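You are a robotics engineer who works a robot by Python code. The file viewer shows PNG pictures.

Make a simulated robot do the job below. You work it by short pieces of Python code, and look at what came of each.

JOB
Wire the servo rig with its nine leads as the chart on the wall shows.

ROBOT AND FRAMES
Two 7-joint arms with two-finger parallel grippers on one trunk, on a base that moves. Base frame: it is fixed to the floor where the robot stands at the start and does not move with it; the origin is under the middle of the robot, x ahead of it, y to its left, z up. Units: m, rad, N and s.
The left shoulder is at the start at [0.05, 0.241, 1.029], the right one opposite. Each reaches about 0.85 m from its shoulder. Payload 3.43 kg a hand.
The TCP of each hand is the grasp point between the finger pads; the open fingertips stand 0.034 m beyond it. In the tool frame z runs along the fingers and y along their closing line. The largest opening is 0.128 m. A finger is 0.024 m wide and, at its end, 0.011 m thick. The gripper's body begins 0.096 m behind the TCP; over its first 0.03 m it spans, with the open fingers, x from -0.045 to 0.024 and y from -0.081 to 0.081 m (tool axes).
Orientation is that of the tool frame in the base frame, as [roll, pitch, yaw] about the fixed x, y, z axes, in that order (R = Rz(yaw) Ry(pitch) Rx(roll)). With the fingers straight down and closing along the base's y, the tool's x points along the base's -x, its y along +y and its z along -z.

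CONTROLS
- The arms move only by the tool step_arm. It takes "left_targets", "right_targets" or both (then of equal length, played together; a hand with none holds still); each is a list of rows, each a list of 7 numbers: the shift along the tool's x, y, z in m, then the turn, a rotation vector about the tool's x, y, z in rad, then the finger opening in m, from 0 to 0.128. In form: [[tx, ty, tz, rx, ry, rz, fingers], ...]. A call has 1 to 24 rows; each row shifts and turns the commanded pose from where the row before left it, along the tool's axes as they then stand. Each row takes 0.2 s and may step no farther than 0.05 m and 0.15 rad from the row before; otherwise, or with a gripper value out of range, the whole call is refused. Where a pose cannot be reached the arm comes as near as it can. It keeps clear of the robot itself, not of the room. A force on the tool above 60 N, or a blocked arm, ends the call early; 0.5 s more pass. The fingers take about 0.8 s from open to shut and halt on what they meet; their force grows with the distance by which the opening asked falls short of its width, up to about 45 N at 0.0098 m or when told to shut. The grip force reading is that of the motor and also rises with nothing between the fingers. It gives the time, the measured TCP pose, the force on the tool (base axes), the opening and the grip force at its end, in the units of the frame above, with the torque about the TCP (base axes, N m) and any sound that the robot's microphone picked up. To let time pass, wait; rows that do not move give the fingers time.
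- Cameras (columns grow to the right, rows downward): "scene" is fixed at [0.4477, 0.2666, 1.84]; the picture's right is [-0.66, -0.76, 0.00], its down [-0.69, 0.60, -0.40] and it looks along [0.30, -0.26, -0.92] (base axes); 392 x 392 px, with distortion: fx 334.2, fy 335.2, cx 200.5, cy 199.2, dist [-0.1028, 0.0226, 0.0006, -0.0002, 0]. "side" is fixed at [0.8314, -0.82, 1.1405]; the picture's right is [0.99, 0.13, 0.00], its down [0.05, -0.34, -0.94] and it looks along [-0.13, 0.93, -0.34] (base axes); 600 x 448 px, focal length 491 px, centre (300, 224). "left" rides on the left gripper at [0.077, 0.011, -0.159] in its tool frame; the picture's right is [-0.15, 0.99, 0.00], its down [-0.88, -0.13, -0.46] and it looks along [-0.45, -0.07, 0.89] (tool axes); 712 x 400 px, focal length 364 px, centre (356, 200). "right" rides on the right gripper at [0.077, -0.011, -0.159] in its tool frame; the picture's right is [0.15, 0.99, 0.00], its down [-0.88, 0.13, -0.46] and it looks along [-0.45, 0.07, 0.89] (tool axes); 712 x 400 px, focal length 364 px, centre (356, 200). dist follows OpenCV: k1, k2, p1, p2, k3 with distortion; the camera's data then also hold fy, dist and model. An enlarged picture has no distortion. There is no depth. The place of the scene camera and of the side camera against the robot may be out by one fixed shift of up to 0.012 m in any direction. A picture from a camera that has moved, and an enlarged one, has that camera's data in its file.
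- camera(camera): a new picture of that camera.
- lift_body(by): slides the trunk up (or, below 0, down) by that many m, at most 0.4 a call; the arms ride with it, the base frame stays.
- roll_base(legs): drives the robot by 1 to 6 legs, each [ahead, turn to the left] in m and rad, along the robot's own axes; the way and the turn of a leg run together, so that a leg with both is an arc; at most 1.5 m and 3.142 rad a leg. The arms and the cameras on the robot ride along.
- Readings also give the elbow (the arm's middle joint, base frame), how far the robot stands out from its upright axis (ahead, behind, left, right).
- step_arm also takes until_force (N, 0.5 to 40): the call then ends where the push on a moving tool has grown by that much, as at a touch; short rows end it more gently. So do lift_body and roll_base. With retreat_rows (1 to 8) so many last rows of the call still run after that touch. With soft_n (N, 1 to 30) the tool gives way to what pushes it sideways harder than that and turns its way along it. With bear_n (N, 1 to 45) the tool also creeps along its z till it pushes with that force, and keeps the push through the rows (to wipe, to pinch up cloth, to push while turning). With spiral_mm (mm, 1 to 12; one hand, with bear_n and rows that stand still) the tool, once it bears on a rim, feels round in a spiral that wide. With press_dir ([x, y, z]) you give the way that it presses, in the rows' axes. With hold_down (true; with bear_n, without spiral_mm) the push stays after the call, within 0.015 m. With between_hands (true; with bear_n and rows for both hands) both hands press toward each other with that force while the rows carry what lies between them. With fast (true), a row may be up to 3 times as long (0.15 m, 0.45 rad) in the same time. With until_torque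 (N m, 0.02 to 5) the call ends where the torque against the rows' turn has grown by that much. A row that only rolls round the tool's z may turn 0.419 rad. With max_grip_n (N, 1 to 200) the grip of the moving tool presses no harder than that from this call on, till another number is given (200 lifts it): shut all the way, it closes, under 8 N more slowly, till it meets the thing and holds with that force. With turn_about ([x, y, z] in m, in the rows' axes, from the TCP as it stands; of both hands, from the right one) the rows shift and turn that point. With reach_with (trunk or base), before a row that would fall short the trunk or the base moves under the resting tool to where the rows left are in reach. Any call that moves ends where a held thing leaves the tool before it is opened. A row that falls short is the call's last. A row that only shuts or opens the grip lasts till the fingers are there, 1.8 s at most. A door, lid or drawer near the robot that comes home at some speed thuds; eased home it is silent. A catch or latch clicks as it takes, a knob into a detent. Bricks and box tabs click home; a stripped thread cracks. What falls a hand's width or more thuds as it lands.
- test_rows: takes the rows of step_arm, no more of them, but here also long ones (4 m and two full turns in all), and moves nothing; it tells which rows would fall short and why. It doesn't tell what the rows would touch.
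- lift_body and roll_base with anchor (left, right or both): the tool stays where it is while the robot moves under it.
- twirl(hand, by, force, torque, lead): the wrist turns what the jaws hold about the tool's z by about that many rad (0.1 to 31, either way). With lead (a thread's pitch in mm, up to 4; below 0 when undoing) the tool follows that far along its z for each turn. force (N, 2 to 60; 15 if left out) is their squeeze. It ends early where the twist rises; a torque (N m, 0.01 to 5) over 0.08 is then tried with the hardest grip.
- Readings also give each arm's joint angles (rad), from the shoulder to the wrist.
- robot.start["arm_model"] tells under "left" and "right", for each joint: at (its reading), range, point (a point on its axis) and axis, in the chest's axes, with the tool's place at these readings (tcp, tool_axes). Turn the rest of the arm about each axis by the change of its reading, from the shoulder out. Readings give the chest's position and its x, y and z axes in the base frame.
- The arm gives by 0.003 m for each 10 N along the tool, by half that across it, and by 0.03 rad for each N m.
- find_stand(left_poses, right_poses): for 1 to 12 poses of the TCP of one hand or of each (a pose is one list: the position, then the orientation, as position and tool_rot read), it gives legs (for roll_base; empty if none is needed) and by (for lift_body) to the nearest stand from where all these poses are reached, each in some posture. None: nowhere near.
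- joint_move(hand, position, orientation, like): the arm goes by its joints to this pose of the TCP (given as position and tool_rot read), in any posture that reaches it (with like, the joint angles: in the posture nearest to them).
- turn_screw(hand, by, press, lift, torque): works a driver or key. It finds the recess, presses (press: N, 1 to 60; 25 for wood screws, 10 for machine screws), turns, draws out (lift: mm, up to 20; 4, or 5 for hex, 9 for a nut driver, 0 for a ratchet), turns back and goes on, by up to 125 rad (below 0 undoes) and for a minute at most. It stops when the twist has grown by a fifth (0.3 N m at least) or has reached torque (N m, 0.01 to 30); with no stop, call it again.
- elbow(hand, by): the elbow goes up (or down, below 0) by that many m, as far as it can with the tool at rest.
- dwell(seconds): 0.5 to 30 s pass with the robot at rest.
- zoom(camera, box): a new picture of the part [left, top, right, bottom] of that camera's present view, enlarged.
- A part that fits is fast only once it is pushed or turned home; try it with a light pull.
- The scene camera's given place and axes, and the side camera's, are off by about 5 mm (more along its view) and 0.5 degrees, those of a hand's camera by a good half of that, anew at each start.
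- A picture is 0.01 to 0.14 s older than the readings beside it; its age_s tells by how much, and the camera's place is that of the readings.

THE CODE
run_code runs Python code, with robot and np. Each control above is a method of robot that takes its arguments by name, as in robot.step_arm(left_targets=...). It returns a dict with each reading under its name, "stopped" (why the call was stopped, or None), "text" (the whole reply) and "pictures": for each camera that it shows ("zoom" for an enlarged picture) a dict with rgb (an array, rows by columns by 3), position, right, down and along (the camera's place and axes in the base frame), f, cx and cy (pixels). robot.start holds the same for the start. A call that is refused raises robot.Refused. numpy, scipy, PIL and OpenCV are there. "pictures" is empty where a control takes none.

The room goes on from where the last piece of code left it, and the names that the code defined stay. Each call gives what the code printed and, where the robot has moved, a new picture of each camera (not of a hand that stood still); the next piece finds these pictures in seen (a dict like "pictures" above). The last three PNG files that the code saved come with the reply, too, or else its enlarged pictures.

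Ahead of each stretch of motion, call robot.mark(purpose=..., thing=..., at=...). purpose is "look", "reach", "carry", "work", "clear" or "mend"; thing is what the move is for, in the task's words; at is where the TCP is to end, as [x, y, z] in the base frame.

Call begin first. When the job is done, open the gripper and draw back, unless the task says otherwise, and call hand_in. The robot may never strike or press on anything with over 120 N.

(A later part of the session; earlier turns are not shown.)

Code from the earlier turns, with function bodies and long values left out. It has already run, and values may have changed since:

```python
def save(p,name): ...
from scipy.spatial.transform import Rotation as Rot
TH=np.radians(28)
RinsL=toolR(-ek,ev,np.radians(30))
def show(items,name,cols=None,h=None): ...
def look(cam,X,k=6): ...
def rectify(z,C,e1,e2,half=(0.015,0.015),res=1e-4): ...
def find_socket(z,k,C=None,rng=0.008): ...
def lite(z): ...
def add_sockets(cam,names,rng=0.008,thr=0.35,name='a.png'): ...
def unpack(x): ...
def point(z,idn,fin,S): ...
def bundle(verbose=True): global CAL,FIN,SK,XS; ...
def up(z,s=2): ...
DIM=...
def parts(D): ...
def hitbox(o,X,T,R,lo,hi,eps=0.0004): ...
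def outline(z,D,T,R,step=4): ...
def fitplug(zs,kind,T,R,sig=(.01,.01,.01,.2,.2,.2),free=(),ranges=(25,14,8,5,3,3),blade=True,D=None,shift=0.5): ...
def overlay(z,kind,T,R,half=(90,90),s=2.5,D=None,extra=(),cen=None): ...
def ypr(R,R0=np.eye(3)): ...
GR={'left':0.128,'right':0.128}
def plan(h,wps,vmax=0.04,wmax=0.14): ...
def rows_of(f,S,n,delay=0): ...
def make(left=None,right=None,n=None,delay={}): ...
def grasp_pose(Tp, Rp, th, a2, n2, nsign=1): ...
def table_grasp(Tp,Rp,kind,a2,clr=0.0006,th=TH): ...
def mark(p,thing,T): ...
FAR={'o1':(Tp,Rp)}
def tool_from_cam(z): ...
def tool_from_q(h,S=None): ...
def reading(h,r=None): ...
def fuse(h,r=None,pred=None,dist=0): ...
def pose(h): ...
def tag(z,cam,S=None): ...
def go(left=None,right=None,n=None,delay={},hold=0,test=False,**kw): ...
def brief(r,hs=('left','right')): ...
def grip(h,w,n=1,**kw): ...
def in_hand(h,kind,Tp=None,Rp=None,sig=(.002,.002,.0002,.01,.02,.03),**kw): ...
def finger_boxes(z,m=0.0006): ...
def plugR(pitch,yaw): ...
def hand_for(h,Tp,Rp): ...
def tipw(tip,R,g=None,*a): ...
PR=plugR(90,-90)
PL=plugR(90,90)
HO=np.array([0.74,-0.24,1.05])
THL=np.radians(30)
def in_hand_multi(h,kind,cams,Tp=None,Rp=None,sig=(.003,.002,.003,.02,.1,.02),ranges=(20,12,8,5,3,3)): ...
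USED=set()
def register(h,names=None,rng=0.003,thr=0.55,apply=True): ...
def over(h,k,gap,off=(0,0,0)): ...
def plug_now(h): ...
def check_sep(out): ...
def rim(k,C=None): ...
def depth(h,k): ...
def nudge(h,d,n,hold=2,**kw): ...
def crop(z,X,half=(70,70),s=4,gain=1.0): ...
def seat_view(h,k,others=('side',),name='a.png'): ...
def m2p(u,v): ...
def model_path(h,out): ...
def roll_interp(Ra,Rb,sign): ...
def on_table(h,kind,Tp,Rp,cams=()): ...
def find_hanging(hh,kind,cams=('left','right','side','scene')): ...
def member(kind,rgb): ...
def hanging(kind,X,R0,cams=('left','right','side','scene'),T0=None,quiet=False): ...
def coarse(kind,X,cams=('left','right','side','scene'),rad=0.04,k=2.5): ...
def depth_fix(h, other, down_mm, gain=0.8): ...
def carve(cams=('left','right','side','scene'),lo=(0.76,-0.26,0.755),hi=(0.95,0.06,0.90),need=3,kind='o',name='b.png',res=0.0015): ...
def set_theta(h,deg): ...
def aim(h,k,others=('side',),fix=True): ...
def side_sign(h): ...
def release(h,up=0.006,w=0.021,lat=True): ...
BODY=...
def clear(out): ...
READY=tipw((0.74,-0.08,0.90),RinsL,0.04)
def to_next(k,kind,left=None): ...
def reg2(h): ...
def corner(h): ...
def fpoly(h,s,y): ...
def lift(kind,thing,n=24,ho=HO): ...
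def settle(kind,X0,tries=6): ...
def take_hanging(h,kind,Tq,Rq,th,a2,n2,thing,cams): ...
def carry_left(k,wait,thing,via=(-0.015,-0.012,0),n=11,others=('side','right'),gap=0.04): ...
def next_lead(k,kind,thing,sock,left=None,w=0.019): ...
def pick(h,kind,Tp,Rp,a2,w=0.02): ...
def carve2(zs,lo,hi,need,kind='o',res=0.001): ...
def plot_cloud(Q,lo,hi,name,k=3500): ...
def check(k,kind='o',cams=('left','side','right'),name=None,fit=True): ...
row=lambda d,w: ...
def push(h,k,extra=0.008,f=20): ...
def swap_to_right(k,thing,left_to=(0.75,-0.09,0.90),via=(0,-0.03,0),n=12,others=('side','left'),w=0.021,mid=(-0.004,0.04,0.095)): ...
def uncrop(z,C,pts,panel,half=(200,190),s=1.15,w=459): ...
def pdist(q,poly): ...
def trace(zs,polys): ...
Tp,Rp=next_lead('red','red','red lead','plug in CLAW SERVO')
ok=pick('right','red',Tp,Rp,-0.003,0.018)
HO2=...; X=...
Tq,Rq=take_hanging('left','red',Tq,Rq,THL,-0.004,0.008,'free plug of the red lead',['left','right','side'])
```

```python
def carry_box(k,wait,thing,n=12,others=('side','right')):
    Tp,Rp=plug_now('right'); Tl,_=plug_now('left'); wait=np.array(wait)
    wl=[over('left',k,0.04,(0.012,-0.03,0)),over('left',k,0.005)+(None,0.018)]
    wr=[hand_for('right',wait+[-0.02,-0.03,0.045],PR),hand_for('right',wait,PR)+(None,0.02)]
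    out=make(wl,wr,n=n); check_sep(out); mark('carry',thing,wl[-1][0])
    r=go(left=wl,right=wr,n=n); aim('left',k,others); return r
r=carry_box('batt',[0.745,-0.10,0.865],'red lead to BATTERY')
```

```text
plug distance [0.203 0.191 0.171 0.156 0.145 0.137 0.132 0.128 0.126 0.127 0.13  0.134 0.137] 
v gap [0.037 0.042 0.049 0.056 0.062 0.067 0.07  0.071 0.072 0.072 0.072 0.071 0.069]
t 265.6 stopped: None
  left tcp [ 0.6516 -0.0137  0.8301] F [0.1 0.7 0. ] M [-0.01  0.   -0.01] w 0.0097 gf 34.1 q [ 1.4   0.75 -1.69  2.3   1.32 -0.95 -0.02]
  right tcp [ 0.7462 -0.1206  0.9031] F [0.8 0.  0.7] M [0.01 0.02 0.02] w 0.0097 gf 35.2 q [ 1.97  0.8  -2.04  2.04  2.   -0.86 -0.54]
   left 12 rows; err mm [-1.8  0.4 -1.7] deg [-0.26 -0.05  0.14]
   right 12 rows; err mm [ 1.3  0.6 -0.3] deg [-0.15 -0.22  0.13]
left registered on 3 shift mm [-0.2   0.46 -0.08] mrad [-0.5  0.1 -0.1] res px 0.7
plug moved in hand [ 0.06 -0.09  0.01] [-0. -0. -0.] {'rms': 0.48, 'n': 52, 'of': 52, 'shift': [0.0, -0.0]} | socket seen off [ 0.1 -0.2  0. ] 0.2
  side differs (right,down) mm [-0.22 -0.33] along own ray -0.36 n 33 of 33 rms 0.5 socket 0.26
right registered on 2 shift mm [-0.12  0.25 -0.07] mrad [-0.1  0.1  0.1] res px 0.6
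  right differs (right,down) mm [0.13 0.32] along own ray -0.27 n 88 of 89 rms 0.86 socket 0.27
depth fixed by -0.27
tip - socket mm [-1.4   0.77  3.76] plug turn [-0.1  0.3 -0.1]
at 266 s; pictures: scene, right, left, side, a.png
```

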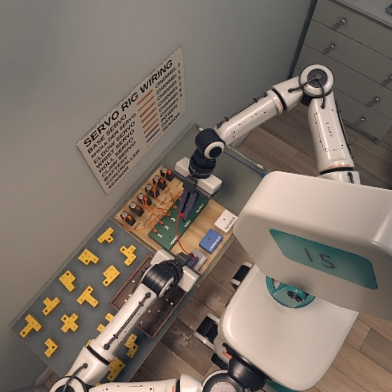

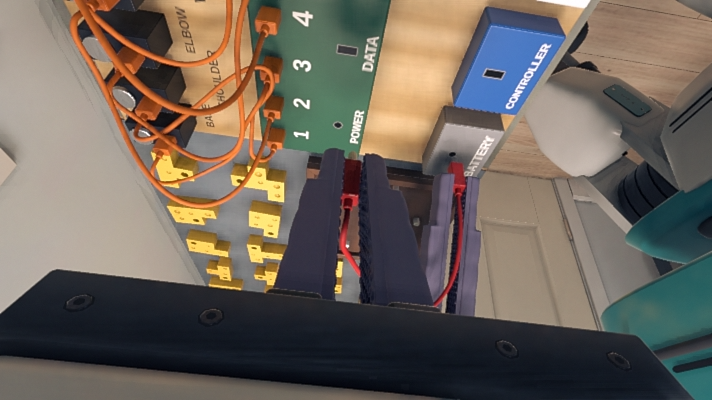

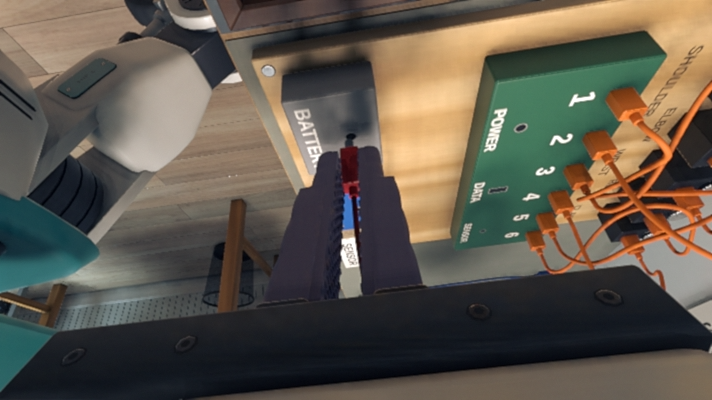

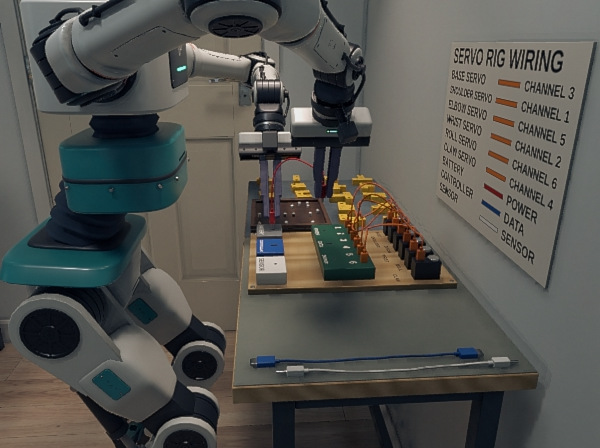

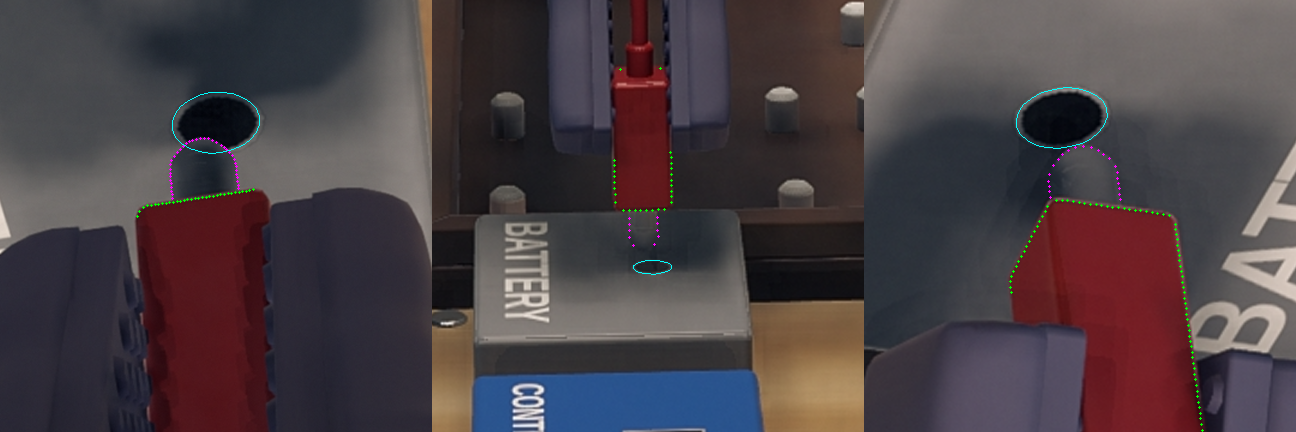

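```python
mark('work','plug into BATTERY',over('left','batt',-0.009)[0])
r=push('left','batt'); seat_view('left','batt',('side','right'))
```

```text
t 268.2 stopped: None
  left tcp [ 0.6536 -0.0134  0.8169] F [-0.5  1.5 18.9] M [-0.05  0.16  0.01] w 0.0097 gf 34.1 q [ 1.37  0.75 -1.7   2.27  1.29 -0.93 -0.04]
   ['heard: snap']
   left 12 rows; err mm [ 1.7 -0.3  7.7] deg [-0.55 -0.12 -0.01]
left registered on 3 shift mm [-0.69 -0.38  0.22] mrad [-0.3  0.  -0.1] res px 0.3
front face - socket mm [0.09 0.07 0.12]
  left body front - socket mm [-0.07  0.05  0.09] 29 0.49
  side body front - socket mm [-0.25 -0.   -0.12] 23 0.49
  right body front - socket mm [ 0.23 -0.02 -0.45] 51 0.87
at 268 s; pictures: scene, left, side, a.png
```

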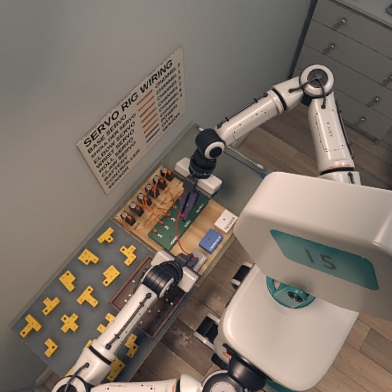

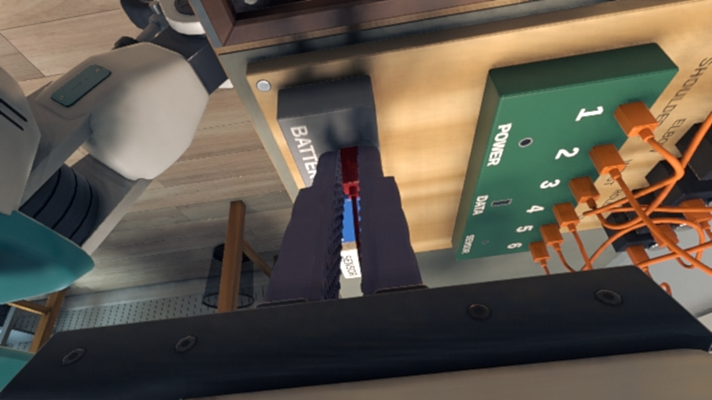

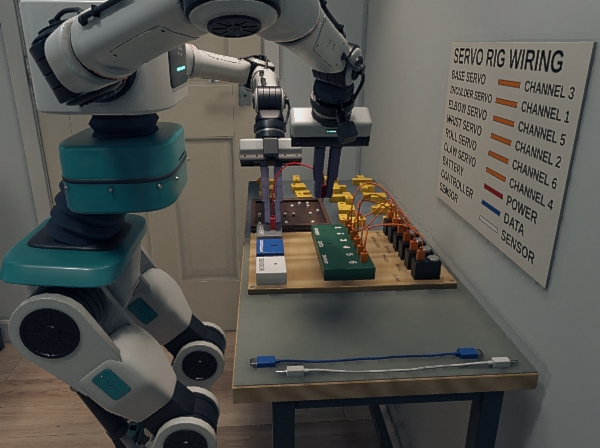

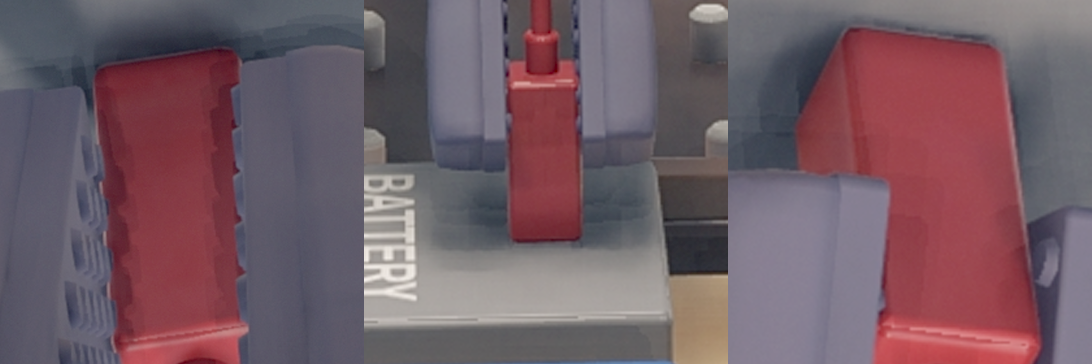

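```python
r=swap_to_right('power','red lead to POWER',left_to=(0.68,0.035,0.91),via=(-0.004,-0.025,0),n=11,w=0.019,mid=(0.004,0.05,0.08))
```

```text
t 269.3 stopped: None
  left tcp [ 0.6538 -0.0143  0.8155] F [-0.2  0.  -0.5] M [ 0.01 -0.    0.04] w 0.0191 gf 0.2 q [ 1.39  0.74 -1.73  2.27  1.29 -0.93 -0.02]
t 272.0 stopped: None
  left tcp [0.6798 0.053  0.9402] F [ 0.  -0.3 -0.4] M [ 0.01 -0.01 -0.01] w 0.0401 gf 0.1 q [ 1.61  0.98 -1.49  2.28  1.82 -1.14 -0.3 ]
  right tcp [ 0.7587 -0.0669  0.8291] F [-0.4  0.3  0.1] M [ 0.    0.02 -0.01] w 0.0097 gf 35.6 q [ 1.81  0.58 -2.11  1.92  1.86 -0.67 -0.44]
   left 11 rows; err mm [-0.2  1.3  1. ] deg [-0.04 -0.1   0.08]
   right 11 rows; err mm [0.4 0.1 0.3] deg [-0.2  -0.19  0.06]
right registered on 3 shift mm [-0.3   0.69 -0.09] mrad [-0.1 -0.1  0.1] res px 0.4
plug moved in hand [0.29 0.13 0.04] [-0. -0.  0.] {'rms': 0.56, 'n': 48, 'of': 50, 'shift': [0.0, -0.0]} | socket seen off [0.  0.1 0. ] 0.57
  side differs (right,down) mm [-0.19  0.33] along own ray 0.99 n 18 of 18 rms 0.21 socket 0.68
  left differs (right,down) mm [-0.06 -0.73] along own ray 0.72 n 74 of 88 rms 0.65 socket 0.51
depth fixed by 0.73
tip - socket mm [0.22 1.07 4.26] plug turn [-0.1 -0.2  0.2]
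at 272 s; pictures: scene, right, left, side, a.png
```

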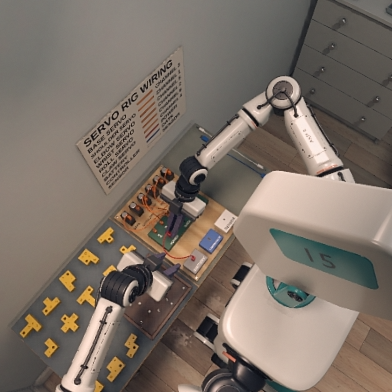

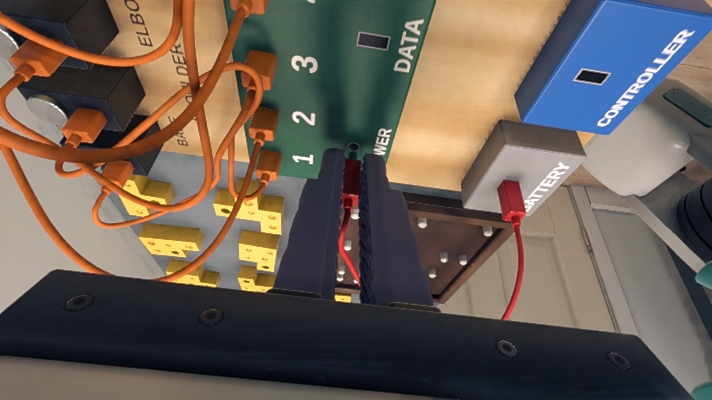

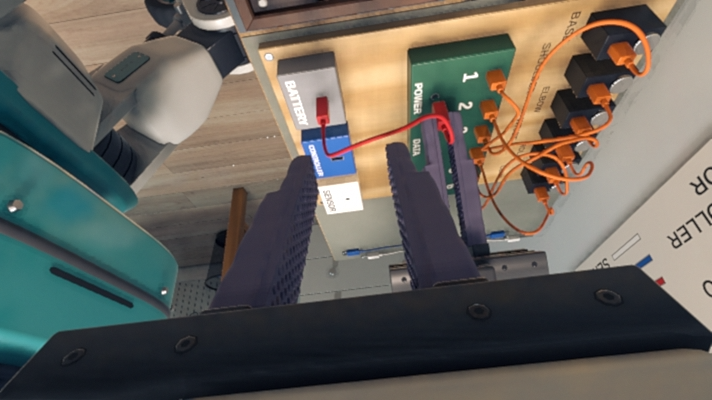

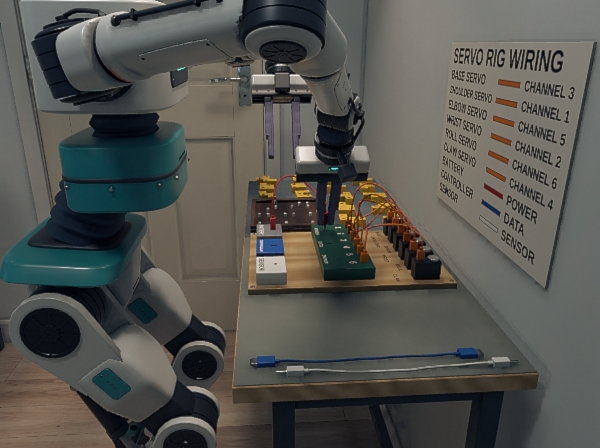

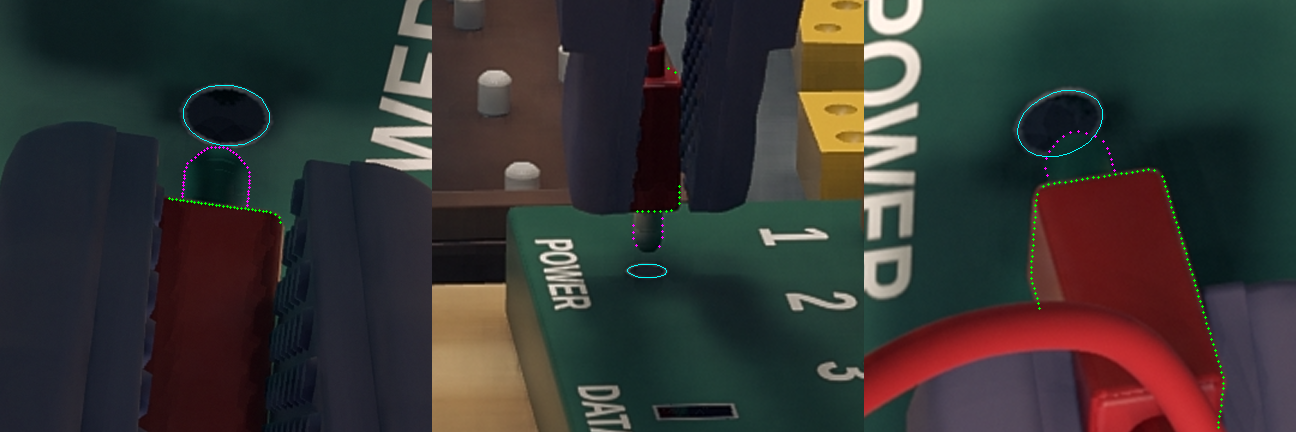

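```python
mark('work','plug into POWER',over('right','power',-0.009)[0]); r=push('right','power'); seat_view('right','power',('side','left'))
```

```text
t 274.5 stopped: None
  right tcp [ 0.7591 -0.0685  0.8164] F [-3.2 -1.4 16.1] M [0.14 0.05 0.03] w 0.0097 gf 34.9 q [ 1.77  0.59 -2.11  1.9   1.84 -0.64 -0.46]
   ['heard: snap']
   right 12 rows; err mm [1.8 0.1 8.9] deg [ 0.94 -0.11  0.12]
right registered on 2 shift mm [-0.74  0.51 -1.23] mrad [ 0.2 -0.7  0.1] res px 0.9
front face - socket mm [0.13 0.1  0.  ]
  right body front - socket mm [-0.06 -0.03  0.26] 29 0.47
  side body front - socket mm [ 0.07 -0.   -0.19] 9 0.14
  left body front - socket mm [ 1.39  0.09 -0.74] 62 0.79
at 275 s; pictures: scene, right, side, a.png
```

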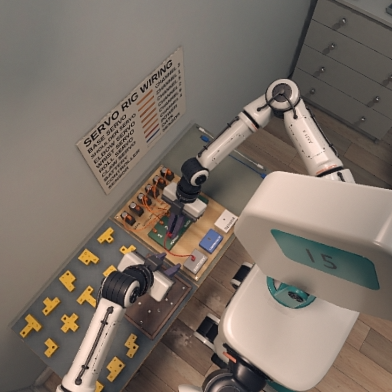

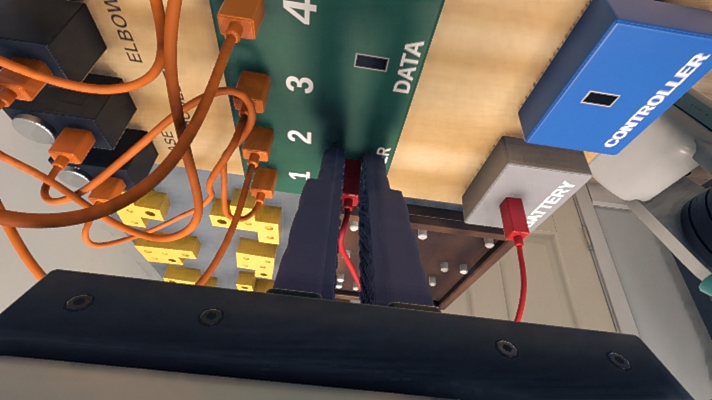

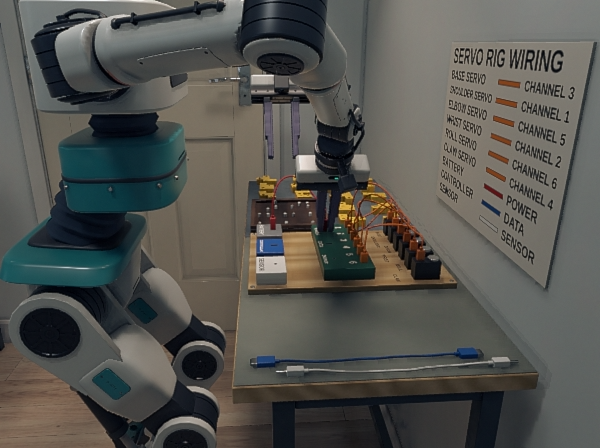

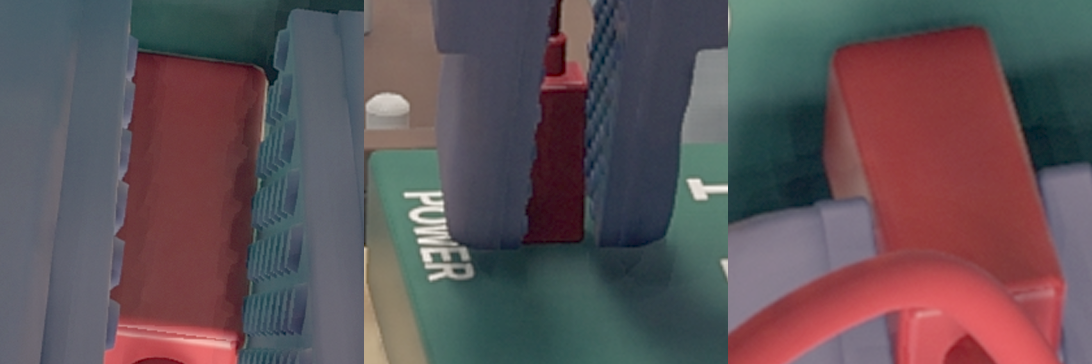

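```python
import inspect
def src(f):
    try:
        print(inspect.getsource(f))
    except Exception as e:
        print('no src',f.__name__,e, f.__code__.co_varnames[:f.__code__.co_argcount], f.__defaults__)
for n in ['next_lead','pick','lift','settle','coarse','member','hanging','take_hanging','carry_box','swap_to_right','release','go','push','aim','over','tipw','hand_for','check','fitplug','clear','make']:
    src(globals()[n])
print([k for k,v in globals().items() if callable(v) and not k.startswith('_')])
print(FAR, DIM, READY, HO2, THL, PL, PR, USED)
```

```text
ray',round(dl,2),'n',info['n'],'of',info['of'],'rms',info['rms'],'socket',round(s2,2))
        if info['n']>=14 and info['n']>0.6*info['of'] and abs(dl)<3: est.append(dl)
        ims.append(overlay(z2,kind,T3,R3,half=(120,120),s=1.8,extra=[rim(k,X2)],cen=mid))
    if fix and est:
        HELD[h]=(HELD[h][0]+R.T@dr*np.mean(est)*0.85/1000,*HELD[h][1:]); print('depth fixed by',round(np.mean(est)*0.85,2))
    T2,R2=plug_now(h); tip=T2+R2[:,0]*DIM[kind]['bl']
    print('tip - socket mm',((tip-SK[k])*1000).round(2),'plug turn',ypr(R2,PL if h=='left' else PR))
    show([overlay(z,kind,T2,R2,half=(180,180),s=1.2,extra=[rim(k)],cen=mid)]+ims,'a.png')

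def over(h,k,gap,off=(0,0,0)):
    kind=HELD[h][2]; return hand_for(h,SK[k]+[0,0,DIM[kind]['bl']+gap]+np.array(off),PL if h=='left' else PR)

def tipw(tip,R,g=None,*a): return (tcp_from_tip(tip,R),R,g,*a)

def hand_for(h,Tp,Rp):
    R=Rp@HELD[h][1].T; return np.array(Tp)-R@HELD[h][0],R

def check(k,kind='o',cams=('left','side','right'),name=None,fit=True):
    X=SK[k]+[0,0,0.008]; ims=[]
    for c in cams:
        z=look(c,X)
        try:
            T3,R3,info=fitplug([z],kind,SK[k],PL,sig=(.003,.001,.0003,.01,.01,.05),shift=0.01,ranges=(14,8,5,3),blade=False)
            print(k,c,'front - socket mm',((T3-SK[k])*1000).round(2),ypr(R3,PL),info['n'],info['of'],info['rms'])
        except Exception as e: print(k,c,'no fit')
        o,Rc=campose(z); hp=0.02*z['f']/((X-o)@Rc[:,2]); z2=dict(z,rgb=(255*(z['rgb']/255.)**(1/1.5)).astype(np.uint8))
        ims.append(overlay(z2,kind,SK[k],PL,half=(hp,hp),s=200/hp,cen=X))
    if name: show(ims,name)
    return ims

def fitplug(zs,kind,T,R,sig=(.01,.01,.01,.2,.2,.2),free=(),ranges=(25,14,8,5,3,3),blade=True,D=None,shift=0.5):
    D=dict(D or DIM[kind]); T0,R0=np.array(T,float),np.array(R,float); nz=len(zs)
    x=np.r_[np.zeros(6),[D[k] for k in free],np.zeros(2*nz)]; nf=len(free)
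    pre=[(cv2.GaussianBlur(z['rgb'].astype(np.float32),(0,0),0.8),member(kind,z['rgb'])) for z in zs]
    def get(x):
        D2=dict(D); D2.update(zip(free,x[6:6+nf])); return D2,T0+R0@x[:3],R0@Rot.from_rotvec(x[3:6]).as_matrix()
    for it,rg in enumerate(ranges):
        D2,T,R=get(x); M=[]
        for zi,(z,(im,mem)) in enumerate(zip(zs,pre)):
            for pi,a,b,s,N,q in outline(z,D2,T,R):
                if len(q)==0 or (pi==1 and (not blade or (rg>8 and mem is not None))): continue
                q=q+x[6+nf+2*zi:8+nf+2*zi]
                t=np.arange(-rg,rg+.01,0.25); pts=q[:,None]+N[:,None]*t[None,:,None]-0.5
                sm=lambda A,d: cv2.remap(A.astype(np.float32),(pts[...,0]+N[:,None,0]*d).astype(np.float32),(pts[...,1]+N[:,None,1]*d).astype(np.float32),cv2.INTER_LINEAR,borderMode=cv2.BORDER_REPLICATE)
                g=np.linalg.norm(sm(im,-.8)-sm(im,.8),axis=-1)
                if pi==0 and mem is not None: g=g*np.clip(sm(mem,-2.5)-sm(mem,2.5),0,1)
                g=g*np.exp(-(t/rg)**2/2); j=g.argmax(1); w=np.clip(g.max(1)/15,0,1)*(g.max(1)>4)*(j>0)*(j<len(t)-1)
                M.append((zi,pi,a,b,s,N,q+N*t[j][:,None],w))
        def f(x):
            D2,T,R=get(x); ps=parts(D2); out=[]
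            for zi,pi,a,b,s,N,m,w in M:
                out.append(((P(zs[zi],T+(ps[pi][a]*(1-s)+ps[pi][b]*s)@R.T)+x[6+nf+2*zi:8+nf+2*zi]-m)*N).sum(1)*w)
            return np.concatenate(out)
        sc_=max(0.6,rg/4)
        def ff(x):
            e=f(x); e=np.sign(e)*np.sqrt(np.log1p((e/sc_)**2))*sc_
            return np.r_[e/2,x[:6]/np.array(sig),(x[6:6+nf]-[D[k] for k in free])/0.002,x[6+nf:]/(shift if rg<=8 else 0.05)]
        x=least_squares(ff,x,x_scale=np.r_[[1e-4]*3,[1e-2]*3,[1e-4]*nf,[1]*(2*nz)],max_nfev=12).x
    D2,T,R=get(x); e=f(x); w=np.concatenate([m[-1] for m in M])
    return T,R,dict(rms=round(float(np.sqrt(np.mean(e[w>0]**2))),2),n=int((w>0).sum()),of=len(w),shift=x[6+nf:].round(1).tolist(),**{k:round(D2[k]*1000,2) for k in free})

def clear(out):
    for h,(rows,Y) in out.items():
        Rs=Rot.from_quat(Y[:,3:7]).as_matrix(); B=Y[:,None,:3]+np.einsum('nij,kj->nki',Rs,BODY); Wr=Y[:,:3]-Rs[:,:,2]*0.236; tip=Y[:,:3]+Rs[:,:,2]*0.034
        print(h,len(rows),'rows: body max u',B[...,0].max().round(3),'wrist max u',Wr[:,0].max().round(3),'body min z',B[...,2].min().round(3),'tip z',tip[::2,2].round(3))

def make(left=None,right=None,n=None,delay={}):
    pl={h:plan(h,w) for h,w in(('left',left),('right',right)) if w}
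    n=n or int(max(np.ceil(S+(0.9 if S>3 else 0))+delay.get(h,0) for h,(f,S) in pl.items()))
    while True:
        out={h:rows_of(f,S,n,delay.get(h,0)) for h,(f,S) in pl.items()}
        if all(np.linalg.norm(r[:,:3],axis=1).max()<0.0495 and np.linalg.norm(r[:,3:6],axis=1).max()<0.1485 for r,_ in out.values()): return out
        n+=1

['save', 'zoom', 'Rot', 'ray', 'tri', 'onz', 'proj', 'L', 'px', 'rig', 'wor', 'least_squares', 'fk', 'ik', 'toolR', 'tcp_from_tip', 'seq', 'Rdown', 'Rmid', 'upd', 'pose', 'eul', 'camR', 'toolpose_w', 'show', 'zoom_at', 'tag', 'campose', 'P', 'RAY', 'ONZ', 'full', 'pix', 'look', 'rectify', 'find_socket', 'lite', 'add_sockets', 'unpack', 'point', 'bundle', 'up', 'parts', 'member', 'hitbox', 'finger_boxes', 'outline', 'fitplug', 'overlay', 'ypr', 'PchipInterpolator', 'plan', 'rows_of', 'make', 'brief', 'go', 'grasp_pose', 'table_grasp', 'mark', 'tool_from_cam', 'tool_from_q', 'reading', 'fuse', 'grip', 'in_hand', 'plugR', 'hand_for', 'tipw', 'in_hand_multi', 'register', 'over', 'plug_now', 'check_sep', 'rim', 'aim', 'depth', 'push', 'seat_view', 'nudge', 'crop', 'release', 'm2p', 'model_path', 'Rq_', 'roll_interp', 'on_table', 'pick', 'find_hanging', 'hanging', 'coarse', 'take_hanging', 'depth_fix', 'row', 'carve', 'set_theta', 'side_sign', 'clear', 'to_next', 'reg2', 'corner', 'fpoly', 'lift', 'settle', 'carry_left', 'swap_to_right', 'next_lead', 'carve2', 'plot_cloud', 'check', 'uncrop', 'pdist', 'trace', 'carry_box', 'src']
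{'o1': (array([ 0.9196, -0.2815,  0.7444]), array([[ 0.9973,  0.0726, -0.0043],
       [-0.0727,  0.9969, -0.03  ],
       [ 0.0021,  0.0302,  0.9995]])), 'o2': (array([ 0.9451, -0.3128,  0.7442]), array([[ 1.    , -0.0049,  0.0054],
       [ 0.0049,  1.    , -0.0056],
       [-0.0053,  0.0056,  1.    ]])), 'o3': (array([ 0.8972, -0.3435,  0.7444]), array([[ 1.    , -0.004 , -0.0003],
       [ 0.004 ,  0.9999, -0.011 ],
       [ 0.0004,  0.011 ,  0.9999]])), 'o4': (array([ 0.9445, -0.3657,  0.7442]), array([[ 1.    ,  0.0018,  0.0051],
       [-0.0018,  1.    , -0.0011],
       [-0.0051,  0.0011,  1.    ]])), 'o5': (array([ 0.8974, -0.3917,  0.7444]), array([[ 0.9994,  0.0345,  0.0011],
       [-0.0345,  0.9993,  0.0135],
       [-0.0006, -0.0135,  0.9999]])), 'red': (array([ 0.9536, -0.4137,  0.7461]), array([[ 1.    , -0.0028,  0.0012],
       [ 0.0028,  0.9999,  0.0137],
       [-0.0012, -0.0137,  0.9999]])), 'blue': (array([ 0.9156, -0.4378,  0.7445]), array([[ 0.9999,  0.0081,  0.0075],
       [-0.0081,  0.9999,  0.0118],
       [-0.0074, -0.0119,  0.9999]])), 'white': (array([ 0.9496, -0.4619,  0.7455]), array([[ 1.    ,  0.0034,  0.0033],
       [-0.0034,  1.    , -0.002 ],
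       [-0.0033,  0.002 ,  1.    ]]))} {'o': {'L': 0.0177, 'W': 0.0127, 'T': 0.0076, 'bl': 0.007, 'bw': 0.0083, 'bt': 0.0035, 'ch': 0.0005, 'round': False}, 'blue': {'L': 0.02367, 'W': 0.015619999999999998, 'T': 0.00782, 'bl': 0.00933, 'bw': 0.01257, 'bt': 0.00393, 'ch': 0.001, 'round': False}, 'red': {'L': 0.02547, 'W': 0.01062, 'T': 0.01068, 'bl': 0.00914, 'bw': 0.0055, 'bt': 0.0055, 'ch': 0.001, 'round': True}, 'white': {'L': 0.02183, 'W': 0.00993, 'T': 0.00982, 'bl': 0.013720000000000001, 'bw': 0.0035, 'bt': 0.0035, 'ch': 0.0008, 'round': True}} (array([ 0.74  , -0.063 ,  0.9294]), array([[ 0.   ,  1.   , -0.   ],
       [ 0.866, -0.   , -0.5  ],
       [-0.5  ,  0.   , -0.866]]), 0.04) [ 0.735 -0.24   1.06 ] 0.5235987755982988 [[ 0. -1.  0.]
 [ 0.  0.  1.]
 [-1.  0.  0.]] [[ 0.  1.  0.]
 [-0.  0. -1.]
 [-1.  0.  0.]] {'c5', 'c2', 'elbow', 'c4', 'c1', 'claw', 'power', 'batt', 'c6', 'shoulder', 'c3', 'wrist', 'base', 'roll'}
at 275 s; pictures: none, as the robot has not moved
```

```python
print(pose('right'),pose('left'),GR,TH,HO)
z=robot.zoom(camera='side',box=[230,150,470,330])['pictures']['zoom']; save(z['rgb'],'a.png') if False else None
from PIL import Image
Image.fromarray(z['rgb']).save('a.png')
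z=robot.zoom(camera='side',box=[230,320,550,410])['pictures']['zoom']; Image.fromarray(z['rgb']).save('b.png')
z=robot.zoom(camera='scene',box=[110,120,280,290])['pictures']['zoom']; Image.fromarray(z['rgb']).save('c.png')
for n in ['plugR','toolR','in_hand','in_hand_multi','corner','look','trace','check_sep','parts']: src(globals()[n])
print(BODY)
```

```text
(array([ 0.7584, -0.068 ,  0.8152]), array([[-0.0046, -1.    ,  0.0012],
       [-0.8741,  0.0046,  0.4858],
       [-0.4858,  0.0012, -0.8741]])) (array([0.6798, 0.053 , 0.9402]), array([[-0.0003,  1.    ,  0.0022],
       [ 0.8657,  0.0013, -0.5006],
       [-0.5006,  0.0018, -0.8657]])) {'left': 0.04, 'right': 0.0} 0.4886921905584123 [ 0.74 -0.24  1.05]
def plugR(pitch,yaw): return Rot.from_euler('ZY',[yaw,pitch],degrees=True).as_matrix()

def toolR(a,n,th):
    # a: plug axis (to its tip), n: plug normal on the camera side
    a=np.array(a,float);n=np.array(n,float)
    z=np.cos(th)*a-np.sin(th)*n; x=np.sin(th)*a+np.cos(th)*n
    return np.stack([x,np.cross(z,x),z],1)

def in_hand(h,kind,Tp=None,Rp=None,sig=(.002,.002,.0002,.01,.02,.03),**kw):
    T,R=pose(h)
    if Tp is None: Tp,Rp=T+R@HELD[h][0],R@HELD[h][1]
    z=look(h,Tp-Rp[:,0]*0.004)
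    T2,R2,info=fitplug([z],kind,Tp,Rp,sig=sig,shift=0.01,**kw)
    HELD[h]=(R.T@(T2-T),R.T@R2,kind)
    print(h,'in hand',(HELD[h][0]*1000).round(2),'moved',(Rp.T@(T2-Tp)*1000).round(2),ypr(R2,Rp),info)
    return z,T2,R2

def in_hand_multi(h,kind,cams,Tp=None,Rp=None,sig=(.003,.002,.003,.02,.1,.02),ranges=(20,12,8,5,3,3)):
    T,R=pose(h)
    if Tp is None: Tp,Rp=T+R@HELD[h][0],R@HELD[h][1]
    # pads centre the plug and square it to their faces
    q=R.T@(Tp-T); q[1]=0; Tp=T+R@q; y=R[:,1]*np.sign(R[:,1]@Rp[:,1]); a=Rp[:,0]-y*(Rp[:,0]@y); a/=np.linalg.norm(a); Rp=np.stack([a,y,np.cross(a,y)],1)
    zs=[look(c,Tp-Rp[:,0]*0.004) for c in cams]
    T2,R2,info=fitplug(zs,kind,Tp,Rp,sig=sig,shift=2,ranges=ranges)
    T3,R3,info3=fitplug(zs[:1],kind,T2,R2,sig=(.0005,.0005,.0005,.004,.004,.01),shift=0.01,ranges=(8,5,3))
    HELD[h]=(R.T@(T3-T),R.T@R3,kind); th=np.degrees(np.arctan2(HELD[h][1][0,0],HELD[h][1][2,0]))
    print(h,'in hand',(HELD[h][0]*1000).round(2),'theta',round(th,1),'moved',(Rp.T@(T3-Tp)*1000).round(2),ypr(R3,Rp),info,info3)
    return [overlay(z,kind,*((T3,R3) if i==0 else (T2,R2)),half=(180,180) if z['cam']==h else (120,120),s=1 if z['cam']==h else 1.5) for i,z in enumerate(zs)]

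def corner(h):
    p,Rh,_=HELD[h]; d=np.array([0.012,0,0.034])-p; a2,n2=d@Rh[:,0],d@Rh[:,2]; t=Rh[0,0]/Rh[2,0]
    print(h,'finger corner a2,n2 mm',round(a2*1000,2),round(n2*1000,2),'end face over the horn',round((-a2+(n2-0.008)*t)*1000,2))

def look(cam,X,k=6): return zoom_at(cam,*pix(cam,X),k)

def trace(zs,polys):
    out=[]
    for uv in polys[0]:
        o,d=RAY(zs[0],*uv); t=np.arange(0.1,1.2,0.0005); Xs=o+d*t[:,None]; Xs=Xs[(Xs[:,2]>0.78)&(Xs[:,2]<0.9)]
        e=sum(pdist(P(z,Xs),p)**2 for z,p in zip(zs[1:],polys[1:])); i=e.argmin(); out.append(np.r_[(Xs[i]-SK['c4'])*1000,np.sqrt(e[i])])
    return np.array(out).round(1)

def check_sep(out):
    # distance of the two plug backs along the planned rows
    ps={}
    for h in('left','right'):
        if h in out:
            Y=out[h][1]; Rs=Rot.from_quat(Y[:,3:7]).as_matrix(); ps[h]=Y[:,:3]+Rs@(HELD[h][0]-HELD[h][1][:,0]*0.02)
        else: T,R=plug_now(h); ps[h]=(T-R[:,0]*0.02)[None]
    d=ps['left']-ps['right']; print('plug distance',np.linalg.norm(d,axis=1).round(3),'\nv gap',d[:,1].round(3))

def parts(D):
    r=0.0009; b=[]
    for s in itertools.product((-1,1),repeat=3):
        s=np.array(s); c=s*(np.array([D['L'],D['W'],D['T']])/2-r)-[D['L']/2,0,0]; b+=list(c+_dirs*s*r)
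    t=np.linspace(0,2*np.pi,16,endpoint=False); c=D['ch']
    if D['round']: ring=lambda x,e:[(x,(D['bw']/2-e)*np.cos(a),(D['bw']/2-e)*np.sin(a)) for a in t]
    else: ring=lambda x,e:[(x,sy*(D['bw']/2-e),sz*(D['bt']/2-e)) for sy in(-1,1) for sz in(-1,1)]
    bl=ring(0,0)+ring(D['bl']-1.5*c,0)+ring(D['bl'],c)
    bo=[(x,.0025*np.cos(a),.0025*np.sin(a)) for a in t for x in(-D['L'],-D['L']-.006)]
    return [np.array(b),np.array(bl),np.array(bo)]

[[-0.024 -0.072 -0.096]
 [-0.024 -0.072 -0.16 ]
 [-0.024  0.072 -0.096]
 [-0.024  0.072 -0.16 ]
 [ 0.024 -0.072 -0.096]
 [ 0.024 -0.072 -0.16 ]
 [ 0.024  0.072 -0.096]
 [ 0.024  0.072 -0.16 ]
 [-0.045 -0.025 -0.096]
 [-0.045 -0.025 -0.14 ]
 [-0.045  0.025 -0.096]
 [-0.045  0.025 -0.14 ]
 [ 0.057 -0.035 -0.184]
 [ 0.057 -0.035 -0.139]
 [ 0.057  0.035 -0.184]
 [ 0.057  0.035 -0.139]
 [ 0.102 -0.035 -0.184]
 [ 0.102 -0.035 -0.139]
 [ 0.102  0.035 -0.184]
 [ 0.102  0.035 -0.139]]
at 275 s; pictures: a.png, b.png, c.png
```

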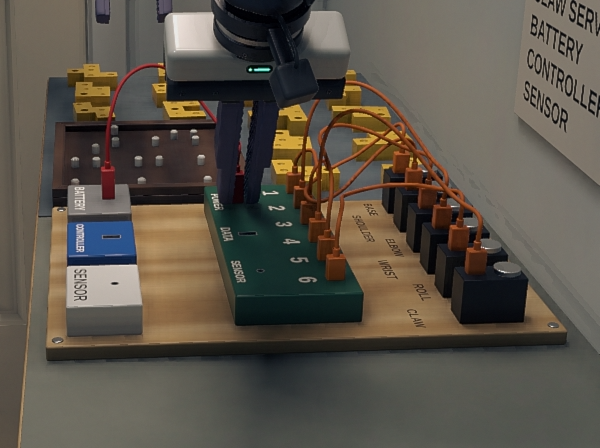

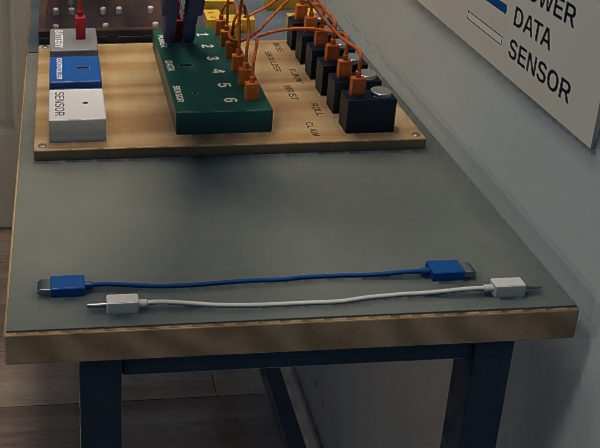

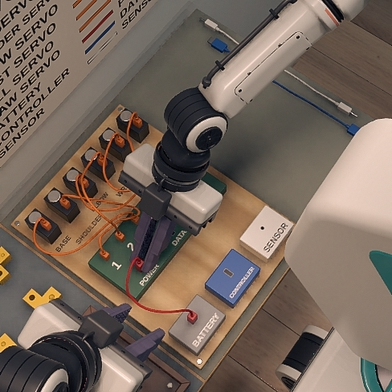

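```python
def next_lead2(k,kind,thing,sock,left,w,W,bias=(0,0,0),delay=3):
    mark('clear',sock,pose('right')[0]+[0,-0.05,0.06])
    r=release('right',w=w); Tr,Rr=pose('right')
    Tp,Rp=FAR[k]; Tg,Rg=table_grasp(Tp+bias,Rp,kind,0.0); tip=Tr+Rr[:,2]*0.034
    f=lambda s: Rr@Rot.from_rotvec(Rot.from_matrix(Rr.T@Rg).as_rotvec()*s).as_matrix()
    wr=[(Tr+[0,-0.018,0.022],Rr,w+0.002,0.012),tipw((0.753,min(tip[1]-0.085,-0.16),0.86),f(0.10),W),tipw((0.80,0.25*tip[1]+0.75*Tp[1],0.865),f(0.55),W),(Tg+[-0.02,0,0.055],f(0.92),W),(Tg+[-0.008,0,0.016],Rg,W,0.025)]
    clear(make(left,wr,delay={'left':delay})); mark('reach',thing,Tg)
    r=go(left=left,right=wr,delay={'left':delay}); reg2('right')
    Tp,Rp,ims=on_table('right',kind,*FAR[k],('side',)); show(ims,'b.png'); return Tp,Rp
HO3=np.array([0.735,-0.27,1.07])
wl=[tipw((0.705,-0.03,0.935),RinsL,0.04,0.02),tipw((0.735,-0.115,0.925),RinsL,0.04,0.02)]
Tp,Rp=next_lead2('blue','blue','blue lead','red plug in POWER',wl,0.019,0.022,bias=(0,0.001,0),delay=5)
```

```text
t 275.4 stopped: None
  right tcp [ 0.759  -0.0681  0.8139] F [-0.1 -0.3  0.7] M [-0.04  0.01  0.01] w 0.0188 gf 0.0 q [ 1.79  0.57 -2.14  1.9   1.85 -0.63 -0.45]
left 21 rows: body max u 0.807 wrist max u 0.735 body min z 1.009 tip z [0.911 0.911 0.911 0.914 0.924 0.932 0.935 0.935 0.934 0.932 0.927]
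right 21 rows: body max u 0.831 wrist max u 0.759 body min z 0.789 tip z [0.784 0.795 0.828 0.86  0.861 0.862 0.864 0.863 0.845 0.816 0.781]
t 280.2 stopped: None
  left tcp [ 0.7352 -0.0989  0.9542] F [ 0.3 -1.2  0. ] M [-0.01 -0.03 -0.01] w 0.0401 gf 0.1 q [ 1.69  0.42 -1.54  1.87  1.76 -1.09 -0.13]
  right tcp [ 0.871  -0.4372  0.783 ] F [ 0.4 -0.4  0.4] M [-0.01 -0.04  0.  ] w 0.0217 gf 0.2 q [ 1.42  1.35 -2.15  1.94 -0.39 -0.64 -1.12]
   left 21 rows; err mm [ 0.3 -1.3 -0.4] deg [-0.    0.01  0.05]
   right 21 rows; err mm [-1.  -0.7 -0.8] deg [-0.31  0.25 -0.22]
right registered on 0 shift mm [0. 0. 0.] mrad [0. 0. 0.] res px None
on table [ 0.9157 -0.4369  0.744 ] moved [ 0.14  0.84 -0.47] [0.1 0.2 0.7] {'rms': 0.59, 'n': 259, 'of': 277, 'shift': [-1.6, 2.7, 4.0, 1.4]}
at 280 s; pictures: scene, right, left, side, b.png
```

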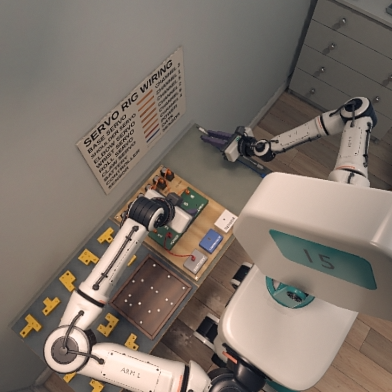

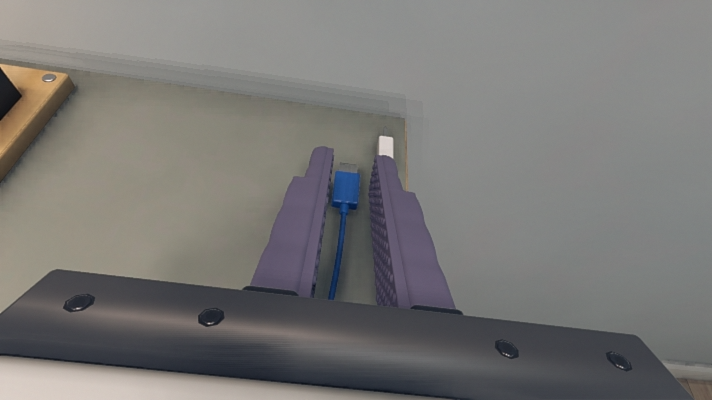

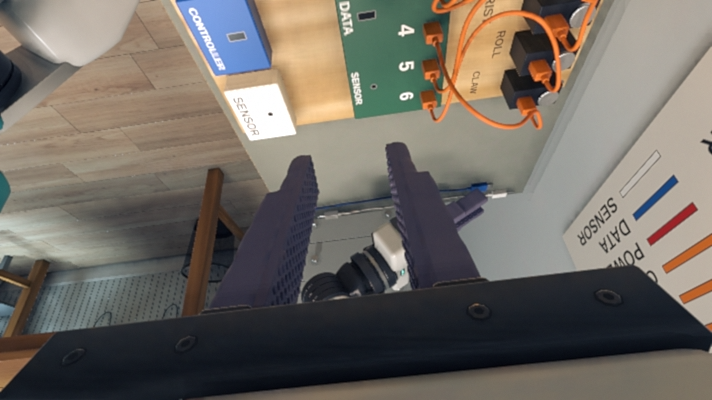

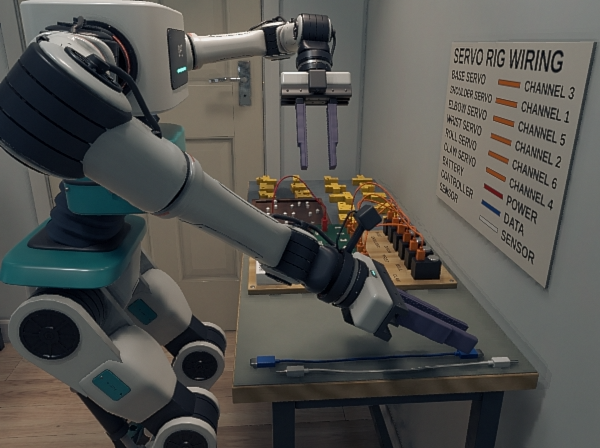

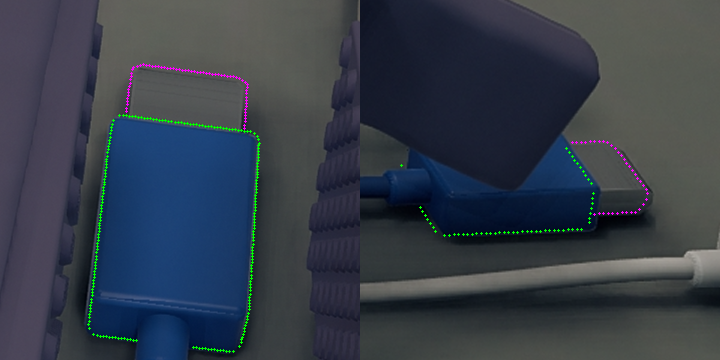

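```python
ok=pick('right','blue',Tp,Rp,-0.003,0.022); print(ok)
```

```text
t 281.2 stopped: None
  right tcp [ 0.8766 -0.4367  0.7683] F [-0.   0.3 -0.2] M [ 0.04  0.04 -0.02] w 0.0217 gf 0.0 q [ 1.36  1.32 -2.14  1.88 -0.48 -0.62 -1.03]
   right 3 rows; err mm [-0.9  0.8  1.9] deg [ 0.05 -0.19  0.15]
t 282.4 stopped: None
  right tcp [ 0.8764 -0.4365  0.7687] F [0.7 0.4 1. ] M [-0.01 -0.04 -0.01] w 0.0147 gf 44.7 q [ 1.36  1.32 -2.14  1.88 -0.48 -0.62 -1.03]
right registered on 0 shift mm [0. 0. 0.] mrad [0. 0. 0.] res px None
right in hand [-3.6   0.04 46.09] moved [-0.24  0.73 -0.06] [0.1 0.  0.3] {'rms': 0.56, 'n': 101, 'of': 115, 'shift': [-0.0, 0.0]}
right finger corner a2,n2 mm -3.43 19.44 end face over the horn 9.45
True
at 282 s; pictures: scene, right, side, c.png
```

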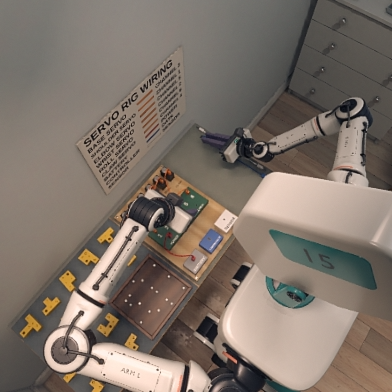

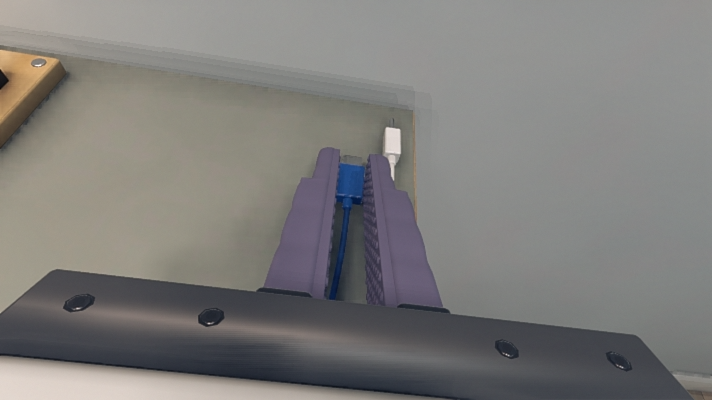

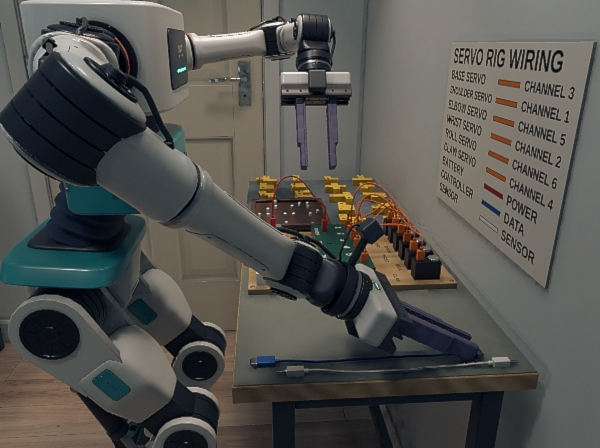

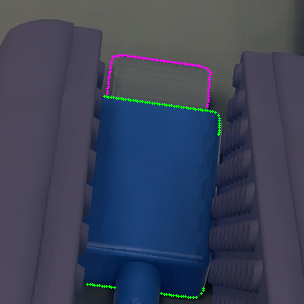

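```python
r=lift('blue','blue lead',ho=HO3)
X=settle('blue',HO3+[-0.005,0.035,-0.19]); reg2('left'); reg2('right')
Tq,Rq=hanging('blue',X,PL)
```

```text
t 287.7 stopped: None
  right tcp [ 0.7374 -0.2957  1.1109] F [-0.1  0.1  0.4] M [-0.03 -0.03  0.02] w 0.0147 gf 45.2 q [ 2.28  1.16 -1.77  1.74  2.33 -1.66 -0.84]
   right 24 rows; err mm [ 2.4 -1.2  1.9] deg [ 0.3   0.45 -0.27]
[ 0.7395 -0.212   0.8895] 3.42 | [ 0.735  -0.224   0.8895] 3.23 | [ 0.7335 -0.2315  0.888 ] 3.24 | [ 0.7335 -0.233   0.8865] 3.27 | [ 0.7335 -0.233   0.885 ] 3.27 | [ 0.7335 -0.233   0.885 ] 3.26 | 
left registered on 4 shift mm [ 0.1  -0.15 -0.01] mrad [-0.2 -0.2 -0.1] res px 0.2
right registered on 4 shift mm [-0.91 -0.95 -0.46] mrad [-1.4  0.7  1.1] res px 0.6
hanging [ 0.7322 -0.2331  0.8737] twist/tilt [-16.   -0.2  -0.3] {'rms': 0.54, 'n': 339, 'of': 373, 'shift': [0.8, -0.3, 0.6, 0.1, -0.3, -0.5, -0.0, -0.2]}
at 294 s; pictures: scene, right, side, a.png
```

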